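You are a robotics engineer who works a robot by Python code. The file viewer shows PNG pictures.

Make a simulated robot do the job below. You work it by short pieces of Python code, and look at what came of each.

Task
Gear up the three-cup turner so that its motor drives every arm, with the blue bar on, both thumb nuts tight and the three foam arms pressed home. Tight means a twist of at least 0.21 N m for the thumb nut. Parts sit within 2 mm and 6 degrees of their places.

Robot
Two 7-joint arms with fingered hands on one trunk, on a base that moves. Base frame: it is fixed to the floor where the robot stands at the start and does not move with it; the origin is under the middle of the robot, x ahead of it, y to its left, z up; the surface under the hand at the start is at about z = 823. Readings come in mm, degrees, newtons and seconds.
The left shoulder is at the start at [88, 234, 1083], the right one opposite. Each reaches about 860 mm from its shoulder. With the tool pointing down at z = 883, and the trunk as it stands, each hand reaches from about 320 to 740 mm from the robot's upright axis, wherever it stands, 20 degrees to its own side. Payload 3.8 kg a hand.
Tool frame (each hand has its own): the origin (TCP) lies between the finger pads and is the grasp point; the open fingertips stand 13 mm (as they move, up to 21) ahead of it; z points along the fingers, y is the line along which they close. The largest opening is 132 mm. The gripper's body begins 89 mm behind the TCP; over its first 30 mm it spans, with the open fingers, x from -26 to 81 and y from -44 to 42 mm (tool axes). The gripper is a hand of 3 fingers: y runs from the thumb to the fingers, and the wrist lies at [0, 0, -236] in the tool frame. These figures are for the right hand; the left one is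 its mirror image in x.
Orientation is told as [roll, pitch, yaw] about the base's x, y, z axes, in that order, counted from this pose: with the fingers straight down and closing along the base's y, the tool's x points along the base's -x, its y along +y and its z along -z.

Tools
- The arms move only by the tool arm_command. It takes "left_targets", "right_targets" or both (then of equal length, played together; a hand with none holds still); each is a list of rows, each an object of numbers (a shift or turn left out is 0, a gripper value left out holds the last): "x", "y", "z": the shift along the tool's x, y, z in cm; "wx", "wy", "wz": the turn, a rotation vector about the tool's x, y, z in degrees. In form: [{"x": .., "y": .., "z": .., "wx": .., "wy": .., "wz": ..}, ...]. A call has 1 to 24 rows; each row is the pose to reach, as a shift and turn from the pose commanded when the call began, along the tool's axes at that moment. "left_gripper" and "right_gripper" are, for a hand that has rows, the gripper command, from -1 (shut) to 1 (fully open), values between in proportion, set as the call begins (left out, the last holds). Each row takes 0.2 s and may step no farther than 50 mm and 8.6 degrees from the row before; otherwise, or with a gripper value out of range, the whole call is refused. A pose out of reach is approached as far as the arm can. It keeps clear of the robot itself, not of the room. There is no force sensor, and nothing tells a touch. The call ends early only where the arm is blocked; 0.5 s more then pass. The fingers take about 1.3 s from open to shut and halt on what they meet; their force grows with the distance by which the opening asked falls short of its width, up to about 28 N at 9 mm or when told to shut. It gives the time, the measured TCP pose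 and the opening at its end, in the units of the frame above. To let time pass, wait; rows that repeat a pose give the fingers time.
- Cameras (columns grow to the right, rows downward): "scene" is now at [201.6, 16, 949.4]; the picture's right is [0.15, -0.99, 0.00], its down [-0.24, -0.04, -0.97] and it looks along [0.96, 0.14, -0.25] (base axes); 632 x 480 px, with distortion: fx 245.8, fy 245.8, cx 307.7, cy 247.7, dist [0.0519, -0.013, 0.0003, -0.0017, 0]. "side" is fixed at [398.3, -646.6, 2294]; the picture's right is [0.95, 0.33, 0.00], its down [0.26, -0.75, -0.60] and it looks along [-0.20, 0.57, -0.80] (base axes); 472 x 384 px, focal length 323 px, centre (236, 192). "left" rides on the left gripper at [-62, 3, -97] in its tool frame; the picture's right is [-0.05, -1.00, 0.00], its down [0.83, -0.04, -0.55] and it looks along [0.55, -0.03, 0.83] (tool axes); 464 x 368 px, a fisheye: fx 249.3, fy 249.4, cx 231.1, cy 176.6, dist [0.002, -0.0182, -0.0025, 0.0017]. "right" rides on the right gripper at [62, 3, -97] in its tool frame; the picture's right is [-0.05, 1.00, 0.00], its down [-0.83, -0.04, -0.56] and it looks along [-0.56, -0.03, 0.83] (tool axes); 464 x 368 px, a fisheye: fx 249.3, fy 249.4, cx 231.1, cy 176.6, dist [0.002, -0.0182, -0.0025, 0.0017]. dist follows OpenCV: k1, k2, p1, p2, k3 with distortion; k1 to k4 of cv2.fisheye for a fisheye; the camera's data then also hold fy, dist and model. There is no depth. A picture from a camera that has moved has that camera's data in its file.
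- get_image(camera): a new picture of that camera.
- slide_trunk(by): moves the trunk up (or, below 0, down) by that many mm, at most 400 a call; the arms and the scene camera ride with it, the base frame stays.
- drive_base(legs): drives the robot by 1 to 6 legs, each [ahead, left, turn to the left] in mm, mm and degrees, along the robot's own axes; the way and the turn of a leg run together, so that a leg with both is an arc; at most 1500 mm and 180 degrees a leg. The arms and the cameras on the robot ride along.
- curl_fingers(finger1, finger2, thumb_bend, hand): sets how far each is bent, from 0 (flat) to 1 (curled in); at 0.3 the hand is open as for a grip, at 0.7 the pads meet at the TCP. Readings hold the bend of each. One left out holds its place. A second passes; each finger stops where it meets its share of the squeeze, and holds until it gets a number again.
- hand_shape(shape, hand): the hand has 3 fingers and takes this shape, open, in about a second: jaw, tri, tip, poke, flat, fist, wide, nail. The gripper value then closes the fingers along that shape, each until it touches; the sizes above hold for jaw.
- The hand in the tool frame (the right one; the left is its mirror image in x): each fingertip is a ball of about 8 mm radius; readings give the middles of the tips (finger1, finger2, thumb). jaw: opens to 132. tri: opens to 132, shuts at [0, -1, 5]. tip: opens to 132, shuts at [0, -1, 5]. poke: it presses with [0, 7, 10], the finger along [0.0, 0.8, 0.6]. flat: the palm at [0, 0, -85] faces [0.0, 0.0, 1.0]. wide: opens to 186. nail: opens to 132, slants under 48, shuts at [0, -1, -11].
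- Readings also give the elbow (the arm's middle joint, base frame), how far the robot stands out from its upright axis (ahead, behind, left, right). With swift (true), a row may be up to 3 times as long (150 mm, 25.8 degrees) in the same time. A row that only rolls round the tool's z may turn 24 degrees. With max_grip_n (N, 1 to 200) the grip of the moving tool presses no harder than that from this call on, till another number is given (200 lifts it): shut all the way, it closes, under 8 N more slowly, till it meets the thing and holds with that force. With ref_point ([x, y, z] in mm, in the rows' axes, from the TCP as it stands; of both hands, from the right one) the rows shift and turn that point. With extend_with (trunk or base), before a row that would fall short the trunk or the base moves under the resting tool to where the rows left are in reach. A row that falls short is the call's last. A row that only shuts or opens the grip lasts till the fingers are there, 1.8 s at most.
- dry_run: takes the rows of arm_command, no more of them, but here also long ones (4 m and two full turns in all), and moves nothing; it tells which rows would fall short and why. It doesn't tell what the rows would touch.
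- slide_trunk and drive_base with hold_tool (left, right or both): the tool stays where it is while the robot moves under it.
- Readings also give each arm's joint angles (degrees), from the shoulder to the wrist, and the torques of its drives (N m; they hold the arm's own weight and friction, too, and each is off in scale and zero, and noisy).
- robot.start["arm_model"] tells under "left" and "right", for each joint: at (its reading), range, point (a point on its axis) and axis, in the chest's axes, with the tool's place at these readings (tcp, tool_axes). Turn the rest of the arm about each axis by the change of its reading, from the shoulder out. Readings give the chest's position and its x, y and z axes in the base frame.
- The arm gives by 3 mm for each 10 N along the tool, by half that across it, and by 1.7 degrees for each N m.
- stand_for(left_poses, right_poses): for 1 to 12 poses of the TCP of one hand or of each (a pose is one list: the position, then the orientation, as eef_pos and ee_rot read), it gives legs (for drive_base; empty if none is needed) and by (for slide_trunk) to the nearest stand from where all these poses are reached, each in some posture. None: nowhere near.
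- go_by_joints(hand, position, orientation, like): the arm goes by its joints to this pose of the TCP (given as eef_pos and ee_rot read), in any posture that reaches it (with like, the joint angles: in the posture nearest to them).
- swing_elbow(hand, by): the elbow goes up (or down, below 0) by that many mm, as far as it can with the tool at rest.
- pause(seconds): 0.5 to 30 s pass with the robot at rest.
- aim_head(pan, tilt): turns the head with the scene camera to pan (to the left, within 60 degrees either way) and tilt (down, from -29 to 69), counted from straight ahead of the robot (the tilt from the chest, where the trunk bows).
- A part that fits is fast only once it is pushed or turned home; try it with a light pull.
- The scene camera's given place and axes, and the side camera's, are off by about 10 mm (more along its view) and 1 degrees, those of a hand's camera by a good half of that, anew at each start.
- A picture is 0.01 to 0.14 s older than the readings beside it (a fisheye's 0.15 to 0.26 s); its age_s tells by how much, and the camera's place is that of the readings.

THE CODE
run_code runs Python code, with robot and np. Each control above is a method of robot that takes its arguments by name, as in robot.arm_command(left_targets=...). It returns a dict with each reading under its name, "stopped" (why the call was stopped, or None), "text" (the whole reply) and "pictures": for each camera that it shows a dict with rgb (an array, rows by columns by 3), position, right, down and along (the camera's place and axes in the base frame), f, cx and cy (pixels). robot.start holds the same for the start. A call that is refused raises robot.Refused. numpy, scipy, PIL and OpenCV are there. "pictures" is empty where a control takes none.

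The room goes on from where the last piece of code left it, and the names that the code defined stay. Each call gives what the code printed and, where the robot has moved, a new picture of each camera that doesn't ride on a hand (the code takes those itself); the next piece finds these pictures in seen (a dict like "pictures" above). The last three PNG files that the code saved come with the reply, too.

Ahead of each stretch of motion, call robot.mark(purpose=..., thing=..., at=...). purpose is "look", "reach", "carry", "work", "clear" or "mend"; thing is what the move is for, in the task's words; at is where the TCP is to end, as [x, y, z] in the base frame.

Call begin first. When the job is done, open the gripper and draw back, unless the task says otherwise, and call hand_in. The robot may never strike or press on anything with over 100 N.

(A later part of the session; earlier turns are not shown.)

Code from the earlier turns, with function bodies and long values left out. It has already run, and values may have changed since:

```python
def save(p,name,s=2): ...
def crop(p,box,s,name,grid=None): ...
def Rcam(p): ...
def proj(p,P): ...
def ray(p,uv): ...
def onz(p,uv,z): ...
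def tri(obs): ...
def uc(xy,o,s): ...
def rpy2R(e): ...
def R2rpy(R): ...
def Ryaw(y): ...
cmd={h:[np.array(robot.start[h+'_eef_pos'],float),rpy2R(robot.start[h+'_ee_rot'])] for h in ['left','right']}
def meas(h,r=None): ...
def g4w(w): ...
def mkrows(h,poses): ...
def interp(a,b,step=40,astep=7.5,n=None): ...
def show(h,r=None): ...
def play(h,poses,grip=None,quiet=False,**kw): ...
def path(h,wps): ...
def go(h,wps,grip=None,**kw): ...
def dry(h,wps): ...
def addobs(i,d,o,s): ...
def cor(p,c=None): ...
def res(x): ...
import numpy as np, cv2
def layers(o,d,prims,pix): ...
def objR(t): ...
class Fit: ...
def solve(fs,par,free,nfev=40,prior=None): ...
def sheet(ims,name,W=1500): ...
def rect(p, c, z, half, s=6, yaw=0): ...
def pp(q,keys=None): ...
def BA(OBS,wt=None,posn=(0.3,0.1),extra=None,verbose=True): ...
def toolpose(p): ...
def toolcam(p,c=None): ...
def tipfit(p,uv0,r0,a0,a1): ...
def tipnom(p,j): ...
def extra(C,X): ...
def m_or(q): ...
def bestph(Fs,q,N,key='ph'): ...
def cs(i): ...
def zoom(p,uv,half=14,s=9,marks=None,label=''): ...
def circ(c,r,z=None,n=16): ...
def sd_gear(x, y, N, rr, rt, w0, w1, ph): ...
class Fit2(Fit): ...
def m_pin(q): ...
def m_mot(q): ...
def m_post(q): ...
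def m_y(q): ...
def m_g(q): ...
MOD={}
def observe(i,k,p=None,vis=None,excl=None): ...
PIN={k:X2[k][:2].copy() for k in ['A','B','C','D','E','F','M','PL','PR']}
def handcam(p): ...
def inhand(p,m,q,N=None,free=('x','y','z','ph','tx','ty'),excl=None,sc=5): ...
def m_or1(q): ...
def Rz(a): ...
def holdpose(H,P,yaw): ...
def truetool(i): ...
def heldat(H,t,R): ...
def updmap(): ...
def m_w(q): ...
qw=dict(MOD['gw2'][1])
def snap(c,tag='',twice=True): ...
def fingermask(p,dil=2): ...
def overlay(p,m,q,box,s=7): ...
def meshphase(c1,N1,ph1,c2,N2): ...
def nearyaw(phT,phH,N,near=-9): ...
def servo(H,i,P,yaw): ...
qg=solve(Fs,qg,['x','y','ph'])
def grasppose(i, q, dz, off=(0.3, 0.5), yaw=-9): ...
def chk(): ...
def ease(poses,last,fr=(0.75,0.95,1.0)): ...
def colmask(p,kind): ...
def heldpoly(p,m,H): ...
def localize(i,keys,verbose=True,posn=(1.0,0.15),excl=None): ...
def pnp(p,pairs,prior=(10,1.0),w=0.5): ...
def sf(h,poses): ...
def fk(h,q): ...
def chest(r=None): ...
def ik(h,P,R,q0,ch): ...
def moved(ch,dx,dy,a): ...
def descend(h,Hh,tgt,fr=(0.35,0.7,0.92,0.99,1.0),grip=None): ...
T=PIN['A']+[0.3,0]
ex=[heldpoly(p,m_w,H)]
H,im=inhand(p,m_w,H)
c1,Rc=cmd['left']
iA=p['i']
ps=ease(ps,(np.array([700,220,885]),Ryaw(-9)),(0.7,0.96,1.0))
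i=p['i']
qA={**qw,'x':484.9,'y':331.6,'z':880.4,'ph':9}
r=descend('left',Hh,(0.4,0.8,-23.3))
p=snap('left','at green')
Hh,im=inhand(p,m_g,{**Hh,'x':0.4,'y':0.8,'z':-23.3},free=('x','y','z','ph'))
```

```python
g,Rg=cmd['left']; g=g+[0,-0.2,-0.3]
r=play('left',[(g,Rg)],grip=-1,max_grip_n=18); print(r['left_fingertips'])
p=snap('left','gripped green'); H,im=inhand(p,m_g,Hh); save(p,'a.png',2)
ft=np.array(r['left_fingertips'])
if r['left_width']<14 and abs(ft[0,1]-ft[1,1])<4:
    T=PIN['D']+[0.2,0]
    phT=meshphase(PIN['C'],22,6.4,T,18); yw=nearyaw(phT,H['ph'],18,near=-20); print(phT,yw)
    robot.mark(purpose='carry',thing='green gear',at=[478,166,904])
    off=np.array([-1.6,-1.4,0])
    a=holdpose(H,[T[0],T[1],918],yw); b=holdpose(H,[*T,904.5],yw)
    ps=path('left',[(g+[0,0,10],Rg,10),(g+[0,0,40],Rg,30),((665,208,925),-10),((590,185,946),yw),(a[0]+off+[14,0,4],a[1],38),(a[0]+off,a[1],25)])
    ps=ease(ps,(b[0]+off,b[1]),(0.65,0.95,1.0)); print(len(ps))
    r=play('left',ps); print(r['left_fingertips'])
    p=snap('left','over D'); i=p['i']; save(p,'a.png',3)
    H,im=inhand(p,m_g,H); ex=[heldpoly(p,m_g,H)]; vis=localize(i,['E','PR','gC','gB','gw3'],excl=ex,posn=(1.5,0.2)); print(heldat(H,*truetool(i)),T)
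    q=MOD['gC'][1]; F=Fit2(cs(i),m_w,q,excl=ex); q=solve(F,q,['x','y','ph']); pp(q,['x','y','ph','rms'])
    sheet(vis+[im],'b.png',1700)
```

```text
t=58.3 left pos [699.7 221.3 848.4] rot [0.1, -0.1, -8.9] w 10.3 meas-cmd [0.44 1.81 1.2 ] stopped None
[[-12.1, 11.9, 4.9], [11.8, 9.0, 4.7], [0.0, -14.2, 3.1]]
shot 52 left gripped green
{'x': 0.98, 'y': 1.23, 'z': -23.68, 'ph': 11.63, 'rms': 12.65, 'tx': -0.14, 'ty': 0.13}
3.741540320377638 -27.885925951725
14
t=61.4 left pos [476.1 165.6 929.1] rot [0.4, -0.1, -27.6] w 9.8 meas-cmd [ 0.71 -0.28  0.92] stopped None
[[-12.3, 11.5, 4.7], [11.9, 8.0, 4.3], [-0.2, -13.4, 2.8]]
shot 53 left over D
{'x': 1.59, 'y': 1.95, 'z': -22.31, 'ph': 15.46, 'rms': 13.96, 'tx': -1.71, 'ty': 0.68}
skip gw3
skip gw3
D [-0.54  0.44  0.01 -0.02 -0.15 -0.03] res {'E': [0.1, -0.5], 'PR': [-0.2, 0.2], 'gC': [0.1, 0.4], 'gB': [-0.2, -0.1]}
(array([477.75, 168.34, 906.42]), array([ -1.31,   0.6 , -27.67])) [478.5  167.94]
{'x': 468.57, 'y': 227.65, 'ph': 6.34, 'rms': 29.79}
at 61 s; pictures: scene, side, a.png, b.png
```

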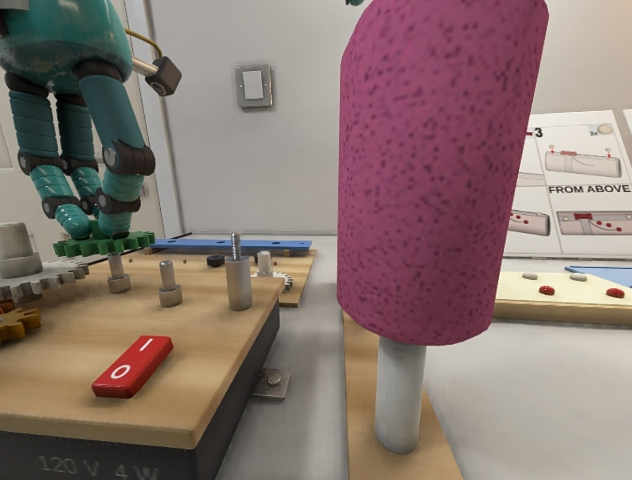

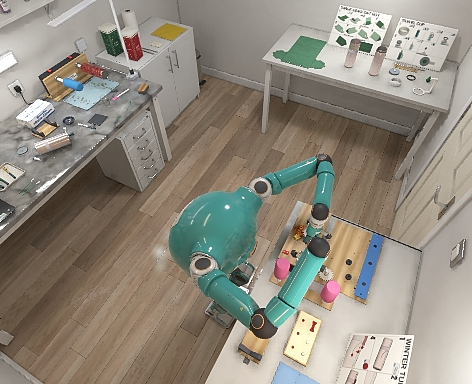

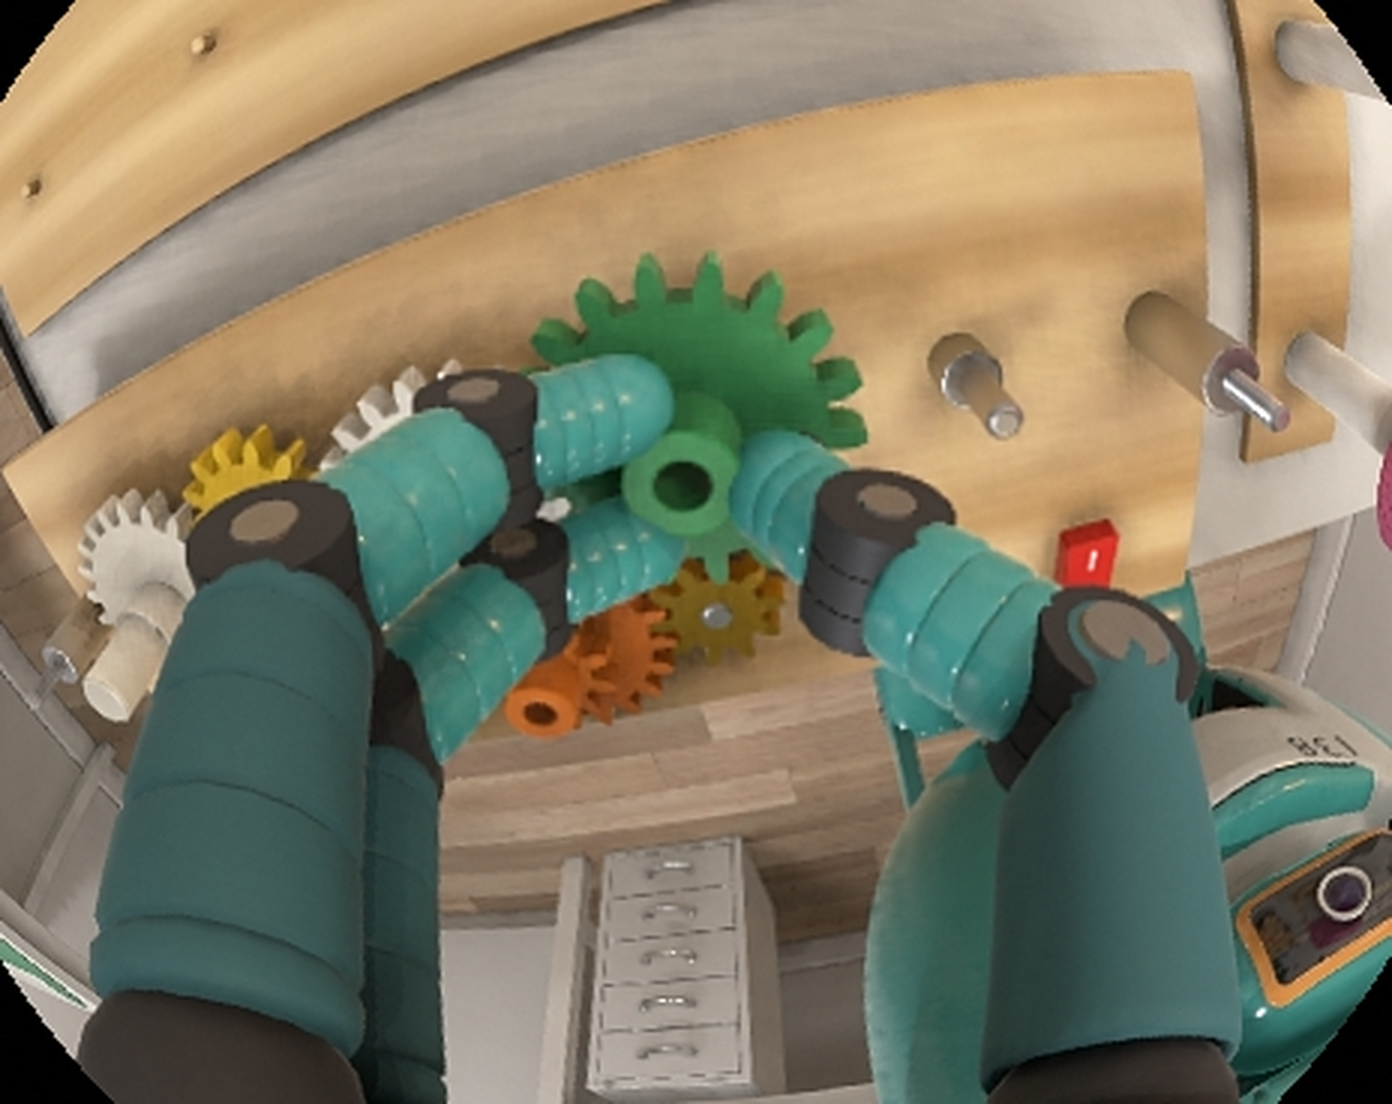

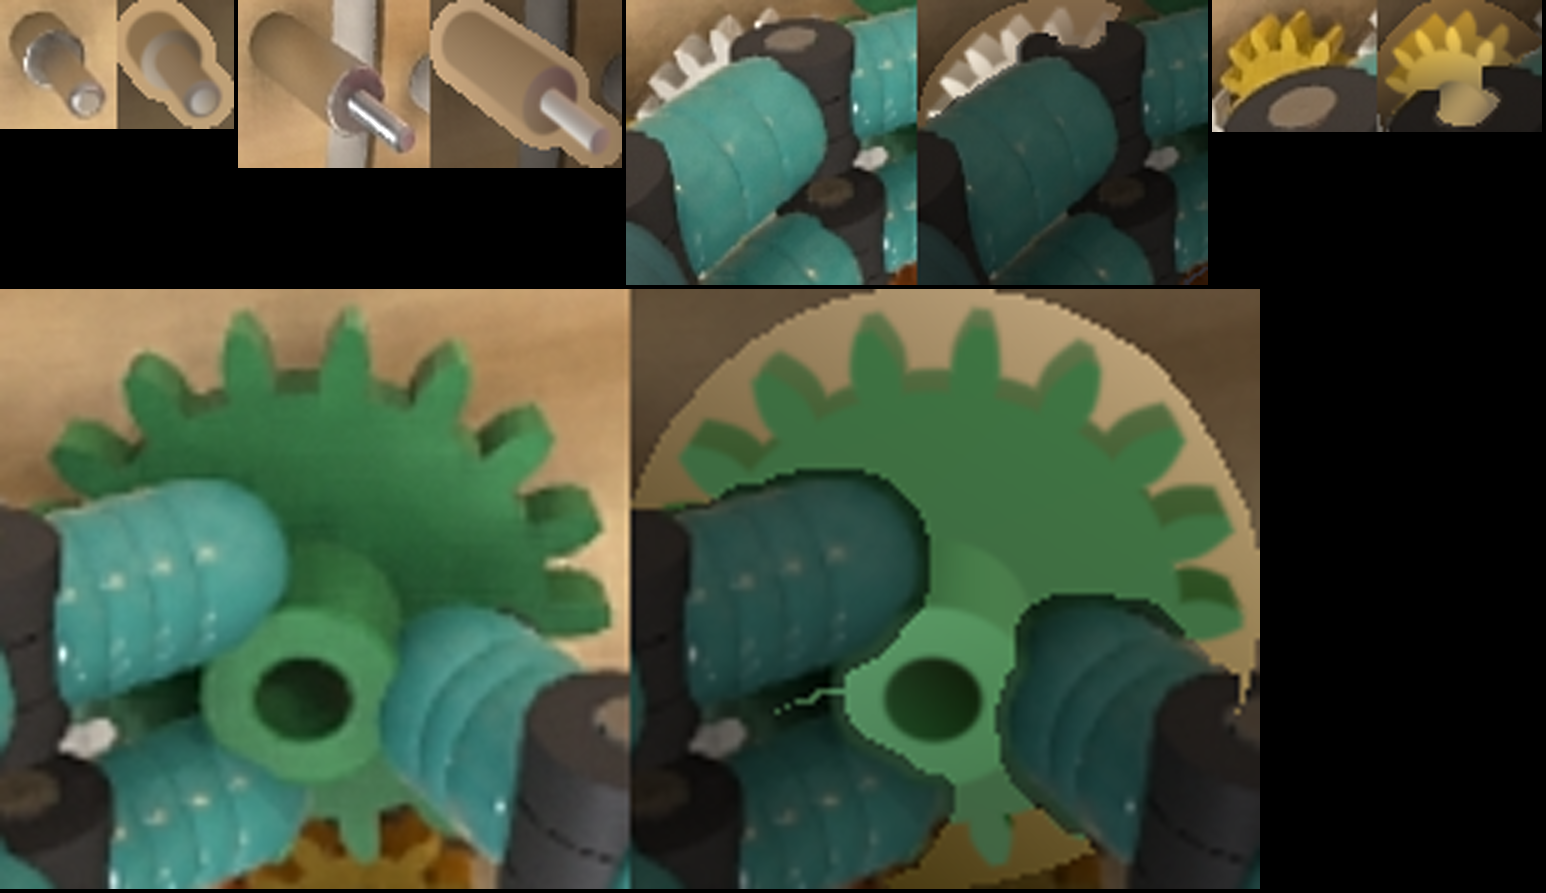

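```python
yw=nearyaw(phT,H['ph'],18,near=-28); print(phT,yw)
i0=i
poses=[servo(H,i0,[478.4,167.9,z],yw) for z in (904,902,899,895,892,891)]
r=play('left',poses); print(r['left_joint torques'],r['left_fingertips'])
p=snap('left','on D'); i=p['i']; save(p,'a.png',2)
H,im=inhand(p,m_g,H); vis=localize(i,['E','PR','gF','M'],excl=ex,posn=(1.5,0.2)); h_=heldat(H,*truetool(i)); print(h_,T,(h_[1][2]+H['ph'])%20)
```

```text
3.741540320377638 -31.71969920474444
t=62.9 left pos [475.7 165.2 913.2] rot [1.6, -0.5, -31.5] w 9.6 meas-cmd [ 0.2  -0.1   0.52] stopped None
[10.57, 4.77, 4.74, -1.39, -0.11, -0.14, 0.06] [[-12.3, 11.5, 4.7], [11.9, 8.0, 4.3], [0.1, -12.4, 3.0]]
shot 54 left on D
{'x': 1.48, 'y': 2.04, 'z': -22.39, 'ph': 15.46, 'rms': 11.62, 'tx': -1.57, 'ty': 0.9}
D [-0.21  1.35 -0.49 -0.04 -0.1   0.1 ] res {'E': [0.0, -0.2], 'PR': [-0.1, 0.3], 'gF': [-0.2, 0.2], 'M': [0.2, -0.2]}
(array([478.46, 167.62, 890.38]), array([  0.17,   0.43, -31.75])) [478.5  167.94] 3.7135093447543888
at 63 s; pictures: scene, side, a.png
```

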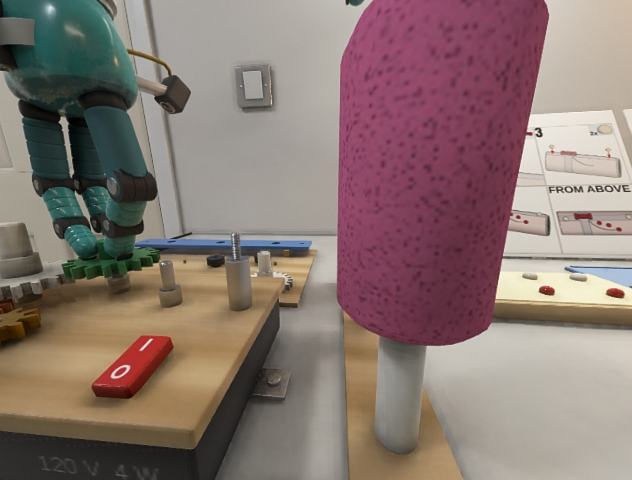

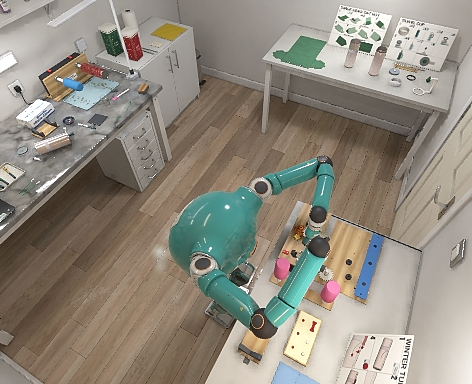

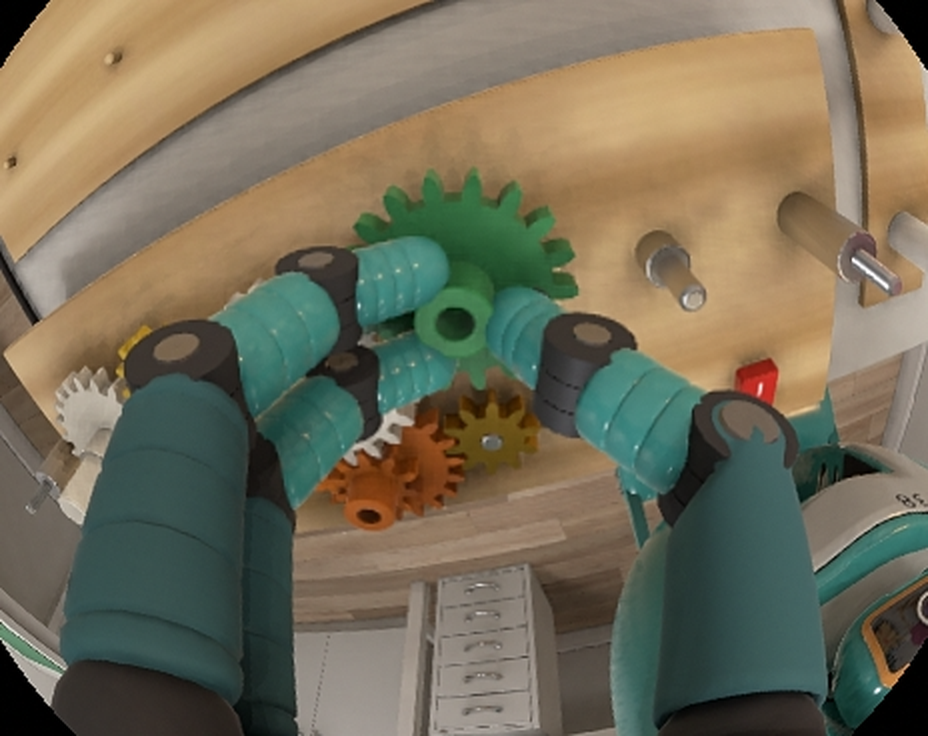

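```python
c1,Rc=cmd['left']
r=play('left',[(c1+[0,0,-4],Rc),(c1+[0,0,-8],Rc),(c1+[0,0,-10.5],Rc),(c1+[0,0,-11],Rc)]); print(r['left_joint torques'])
p=snap('left','seated D'); i=p['i']; save(p,'a.png',2)
H,im=inhand(p,m_g,H); vis=localize(i,['E','PR','gF','M'],excl=ex,posn=(1.5,0.2)); print(heldat(H,*truetool(i)),T)
```

```text
t=63.8 left pos [475.8 165.3 903.9] rot [1.6, -0.5, -31.5] w 9.7 meas-cmd [ 0.3  -0.    2.22] stopped None
[10.07, 5.26, 4.42, -1.96, -0.66, -0.27, 0.0]
shot 55 left seated D
{'x': 1.23, 'y': 2.06, 'z': -22.72, 'ph': 15.64, 'rms': 15.58, 'tx': -1.09, 'ty': 1.0}
D [ 0.2   1.18  0.08 -0.06 -0.05  0.  ] res {'E': [-0.1, -0.2], 'PR': [-0.0, 0.2], 'gF': [-0.2, 0.3], 'M': [0.2, -0.2]}
(array([478.68, 167.97, 880.79]), array([  0.58,   0.64, -31.79])) [478.5  167.94]
at 64 s; pictures: scene, side, a.png
```

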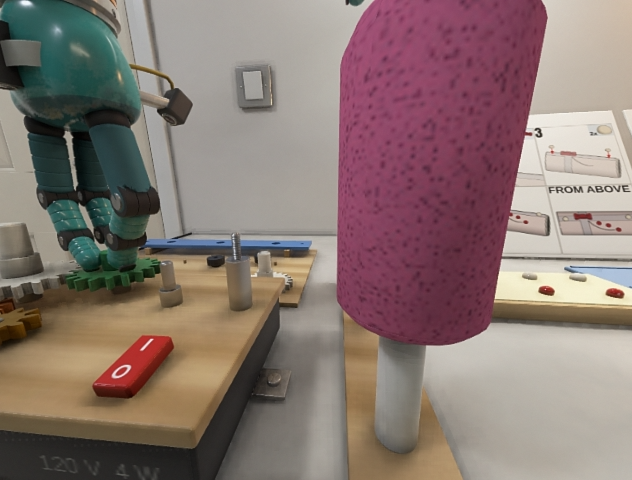

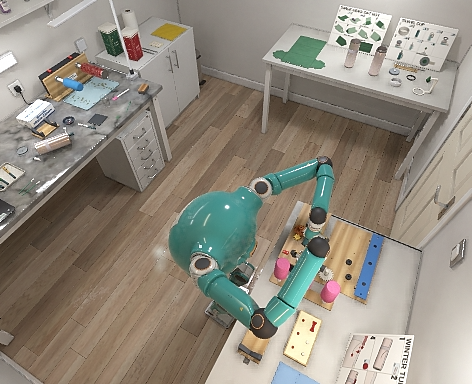

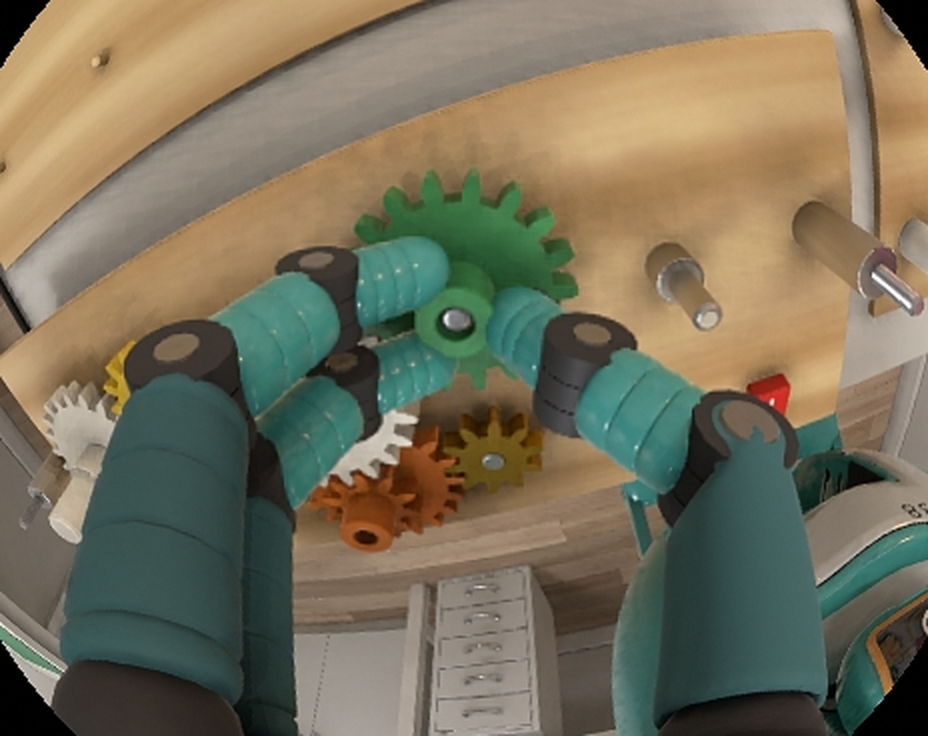

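```python
robot.mark(purpose='clear',thing='green gear',at=[486,160,955])
c1,Rc=cmd['left']
r=play('left',[(c1+[0,0,2],Rc),(c1+[0,0,3.5],Rc),(c1+[0,0,6],Rc),(c1+[0,0,18],Rc),(c1+[3,-2,38],Ryaw(-27)),(c1+[9,-5,51],Ryaw(-21)),(c1+[11,-6,53],Ryaw(-20))],grip=g4w(27)); print(r['left_fingertips'])
p=snap('left','after D'); save(p,'a.png',2); iD=p['i']
robot.mark(purpose='reach',thing='white gear',at=[585,65,848])
ps=path('left',[((545,110,950),-13,42),((584,66,912),-9,36)]); ps=ease(ps,(np.array([584.6,64.6,893]),Ryaw(-9)),(0.7,0.96,1.0))
r=play('left',ps,grip=g4w(35))
p=snap('left','above w3'); i=p['i']; save(p,'b.png',3); iW3=i
Hh,im=inhand(p,m_w,{**qw,'x':0,'y':0,'z':-69,'ph':8.4},free=('x','y','z','ph'))
qD={**qg,'x':478.6,'y':167.9,'z':880.4,'ph':3.8,'h3':22.4}; MOD['gD']=(m_g,qD,10)
vis=localize(iD,['E','PR','gF','M'],posn=(1.5,0.2))
m,q,dz=MOD['gD']; F=Fit2(cs(iD),m,q); qq=solve(F,q,['x','y','z','ph']); pp(qq,['x','y','z','ph','rms']); q['ph']=qq['ph']
```

```text
t=65.5 left pos [487.3 158.9 956.2] rot [0.1, 0.0, -19.7] w 27.3 meas-cmd [ 0.8  -0.4   1.52] stopped None
[[-11.6, 21.0, 6.2], [11.7, 21.3, 4.9], [-0.3, -23.3, 4.6]]
shot 56 left after D
t=67.1 left pos [586.3  64.  892.6] rot [0.3, -0.2, -8.9] w 35.3 meas-cmd [ 1.7 -0.6 -0.4] stopped None
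shot 57 left above w3
{'x': -0.12, 'y': 2.18, 'z': -69.0, 'ph': 8.29, 'rms': 15.59}
D [-0.74  0.28  2.06  0.06 -0.19  0.86] res {'E': [0.3, -0.2], 'PR': [-0.3, 0.6], 'gF': [-0.3, -0.0], 'M': [0.2, -0.2]}
{'x': 477.99, 'y': 168.47, 'z': 880.09, 'ph': 0.82, 'rms': 15.66}
at 67 s; pictures: scene, side, a.png, b.png
```

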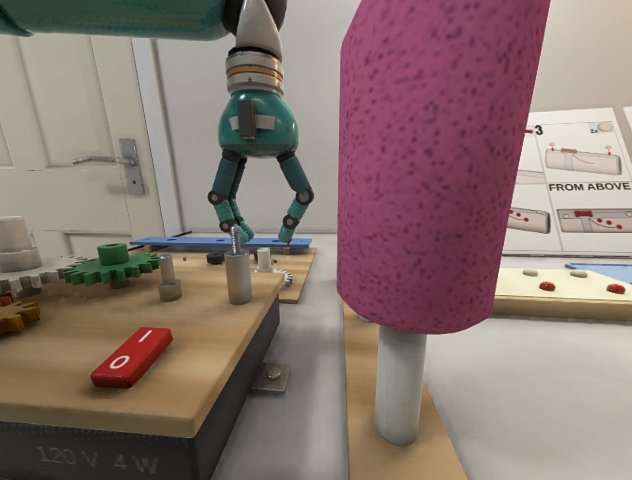

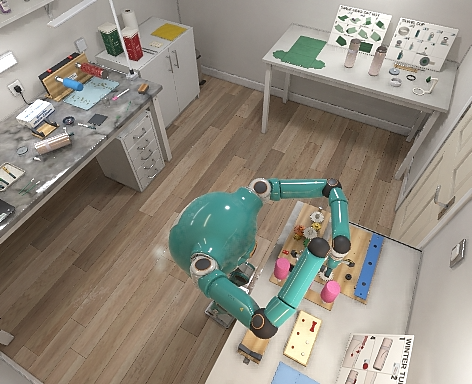

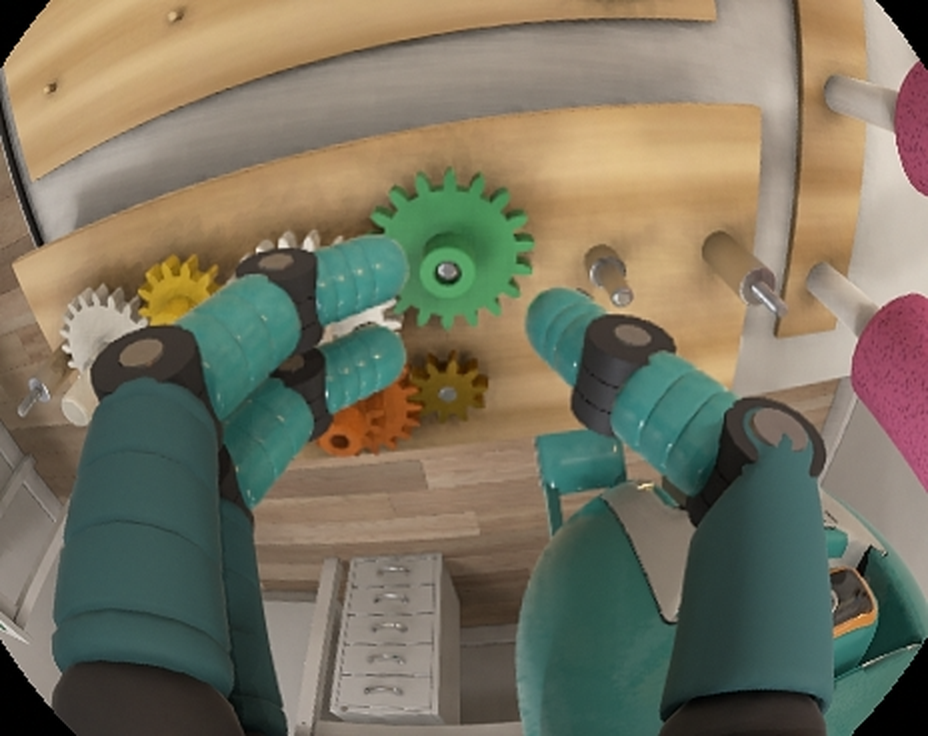

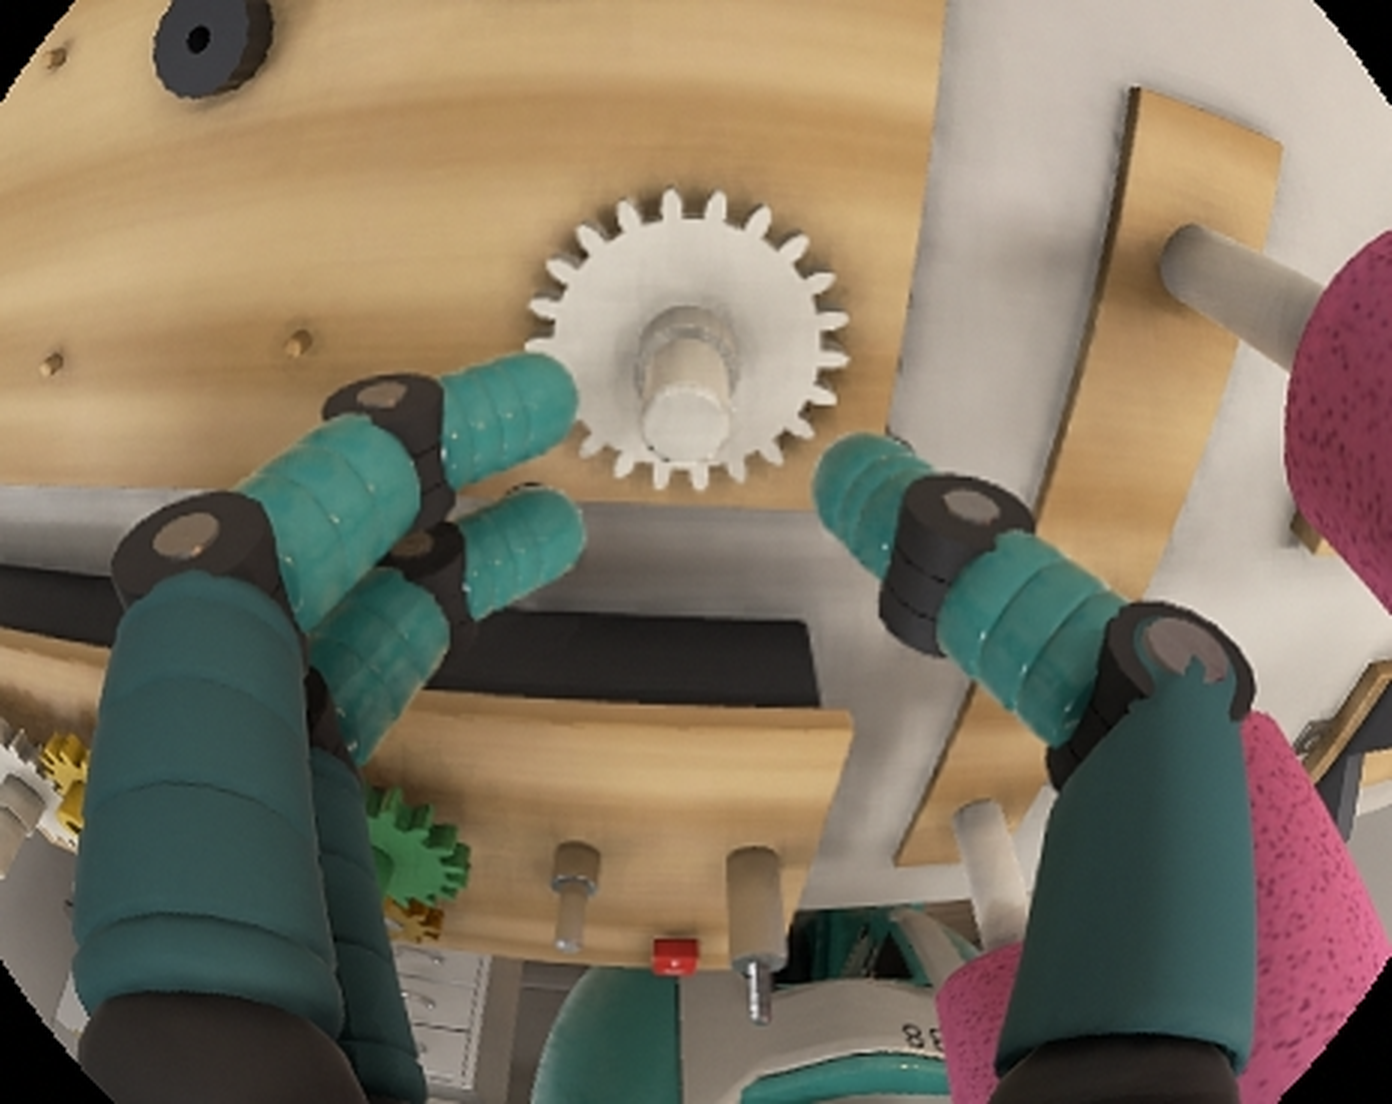

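```python
r=descend('left',Hh,(0.2,1.0,-22.7))
p=snap('left','at w3'); Hh,im=inhand(p,m_w,{**Hh,'x':0.3,'y':0.8,'z':-23.3},free=('x','y','z','ph'))
if abs(Hh['x']-0.1)<0.8 and abs(Hh['y']-0.8)<1.3 and -24.3<Hh['z']<-22.9:
    g,Rg=cmd['left']
    r=play('left',[(g,Rg)],grip=-1,max_grip_n=18); print(r['left_fingertips'])
    p=snap('left','gripped w3'); H,im=inhand(p,m_w,Hh); save(p,'a.png',2)
```

```text
t=68.2 left pos [586.1  67.8 847.8] rot [0.2, -0.2, -8.9] w 35.6 meas-cmd [1.63 1.99 1.1 ] stopped None
shot 58 left at w3
{'x': 0.27, 'y': 0.64, 'z': -23.41, 'ph': 8.29, 'rms': 15.34}
t=68.9 left pos [586.3  68.3 847.6] rot [0.2, -0.2, -8.9] w 27.6 meas-cmd [1.83 2.49 0.9 ] stopped None
[[-11.6, 19.8, 4.5], [11.6, 18.9, 5.2], [-0.4, -24.1, 4.4]]
shot 59 left gripped w3
{'x': 0.29, 'y': 0.92, 'z': -22.75, 'ph': 8.35, 'rms': 15.24, 'tx': 0.12, 'ty': -0.12}
at 69 s; pictures: scene, side, a.png
```

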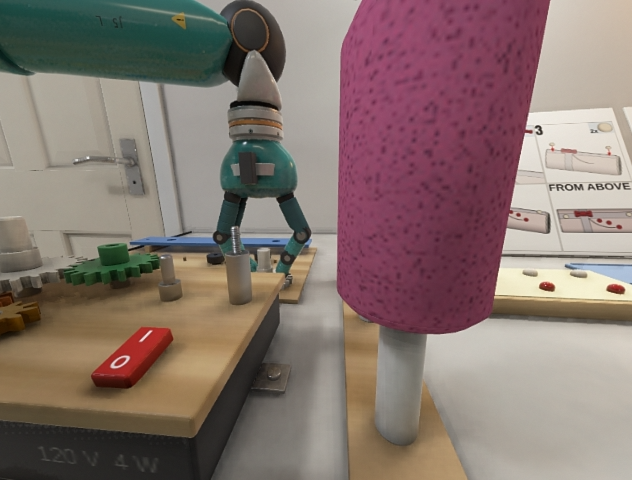

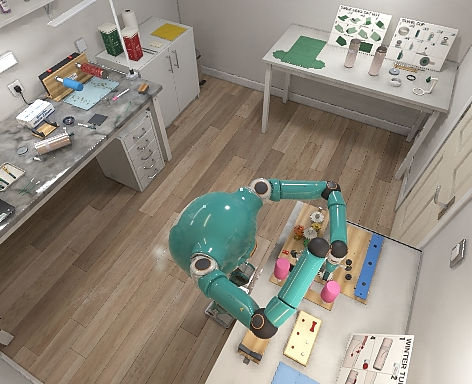

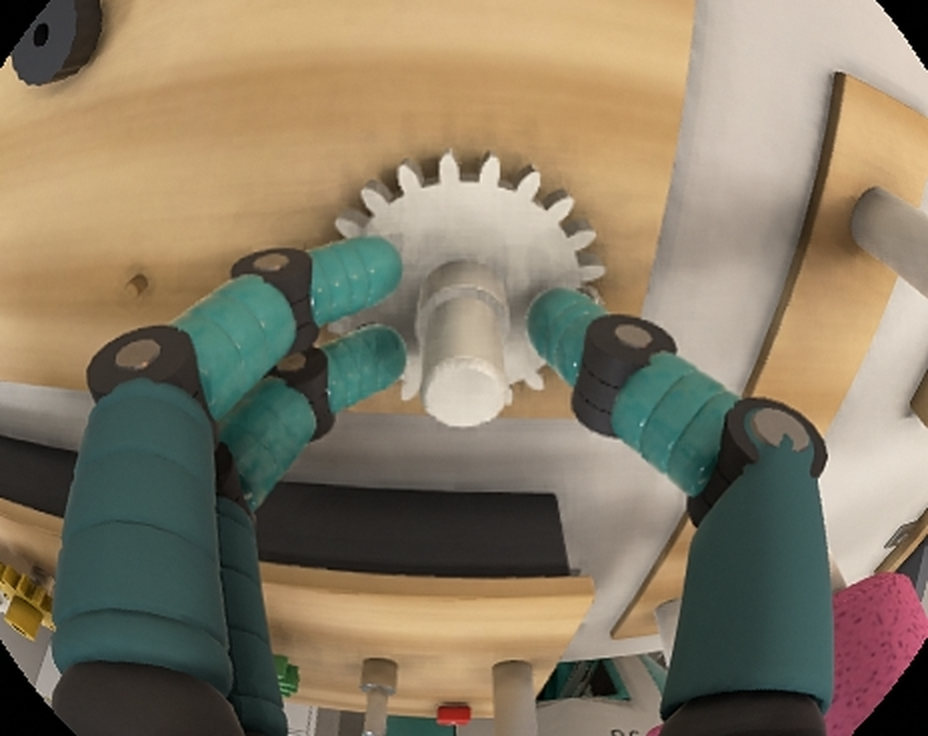

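```python
robot.mark(purpose='mend',thing='white gear',at=[586,67,849])
g=g+[0,0,1.3]
r=play('left',[(g,Rg)],grip=g4w(31))
r=play('left',[(g,Rg)],grip=-1,max_grip_n=18); print(r['left_fingertips'])
p=snap('left','gripped w3'); H,im=inhand(p,m_w,Hh); save(p,'a.png',2)
```

```text
t=69.6 left pos [585.6  66.8 849. ] rot [0.2, -0.2, -8.9] w 31.8 meas-cmd [1.13 0.99 1.  ] stopped None
t=71.1 left pos [585.6  67.  848.8] rot [0.3, -0.2, -8.9] w 14.4 meas-cmd [1.13 1.19 0.8 ] stopped None
[[-11.7, 12.4, 4.8], [12.3, 11.2, 4.6], [0.4, -17.7, 3.7]]
shot 60 left gripped w3
{'x': 0.31, 'y': -0.02, 'z': -22.93, 'ph': 8.42, 'rms': 16.22, 'tx': -0.09, 'ty': 0.18}
at 71 s; pictures: scene, side, a.png
```

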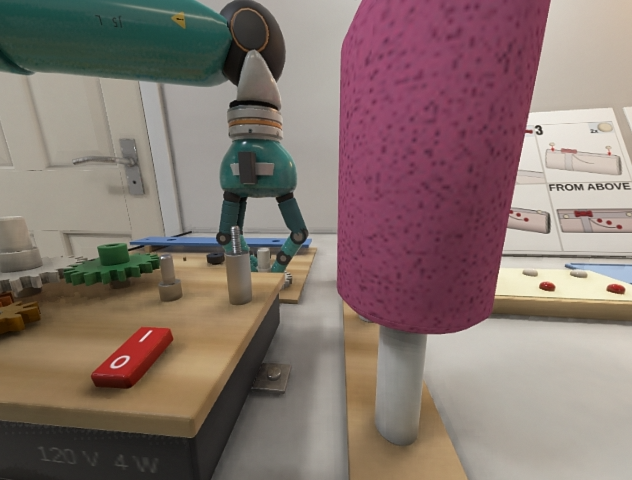

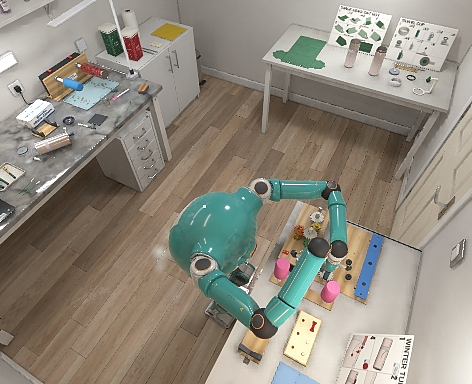

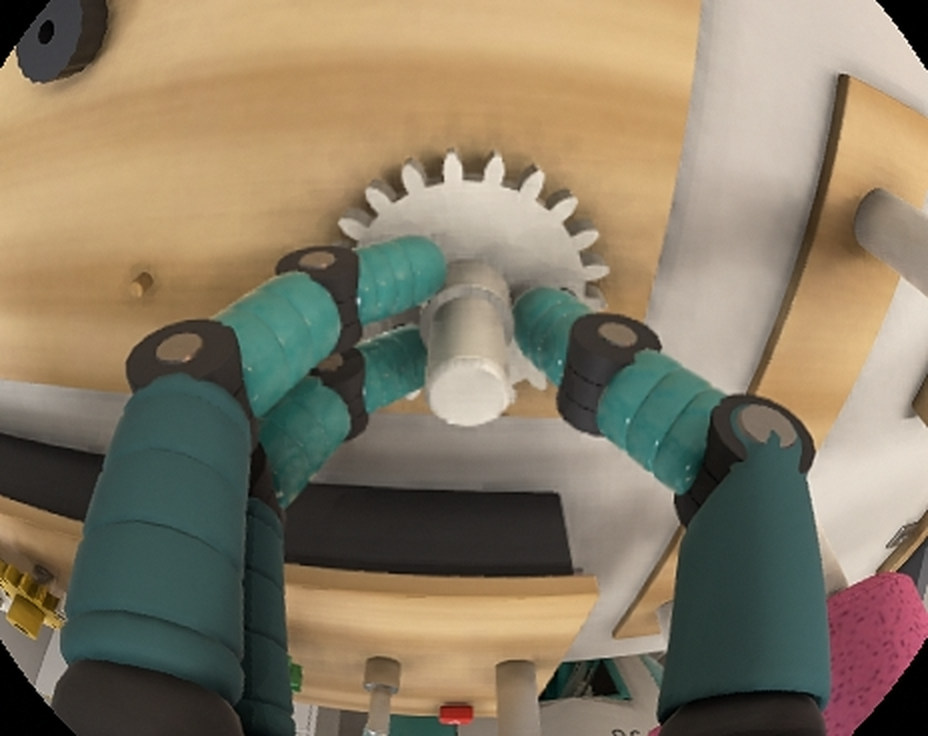

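```python
PIN['D']=np.array([478.5,167.95]); T=PIN['E']+[0.2,0]
phT=meshphase(PIN['D'],18,MOD['gD'][1]['ph'],T,22); yw=nearyaw(phT,H['ph'],22,near=-9); print(phT,yw)
robot.mark(purpose='carry',thing='white gear',at=[450,112,904])
off=np.array([-1.6,-1.2,0])
a=holdpose(H,[T[0],T[1],918],yw); b=holdpose(H,[*T,904.5],yw)
ps=path('left',[(g+[0,0,10],Rg,10),(g+[0,0,40],Rg,30),((572,76,925),-9),((530,96,946),yw,50),(a[0]+off+[14,-2,4],a[1],38),(a[0]+off,a[1],25)])
ps=ease(ps,(b[0]+off,b[1]),(0.65,0.95,1.0)); print(len(ps))
r=play('left',ps); print(r['left_fingertips'])
p=snap('left','over E'); i=p['i']; save(p,'a.png',3)
H,im=inhand(p,m_w,H); ex=[heldpoly(p,m_w,H)]; vis=localize(i,['PR','gD','gC','gB'],excl=ex,posn=(1.5,0.2)); print(heldat(H,*truetool(i)),T)
q=MOD['gD'][1]; F=Fit2(cs(i),m_g,q,excl=ex); q=solve(F,q,['x','y','ph']); pp(q,['x','y','ph','rms'])
sheet(vis+[im],'b.png',1700)
```

```text
7.186422097983439 -1.2379554807018387
12
t=73.9 left pos [450.6 112.2 927.6] rot [0.2, 0.0, -1.4] w 13.8 meas-cmd [ 1.78 -0.58  0.17] stopped None
[[-12.0, 11.0, 4.0], [12.2, 10.9, 3.5], [-0.5, -15.1, 3.8]]
shot 61 left over E
{'x': 0.44, 'y': 1.17, 'z': -21.98, 'ph': 8.6, 'rms': 18.41, 'tx': 0.3, 'ty': 0.14}
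D [ 0.4   0.96 -0.17 -0.04 -0.03  0.12] res {'PR': [-0.1, 0.2], 'gD': [0.0, -0.9], 'gC': [0.1, 0.4], 'gB': [-0.1, -0.0]}
(array([450.13, 113.96, 904.59]), array([ 0.47,  0.24, -1.44])) [450.8  113.99]
{'x': 478.1, 'y': 167.97, 'ph': 0.84, 'rms': 24.41}
at 74 s; pictures: scene, side, a.png, b.png
```

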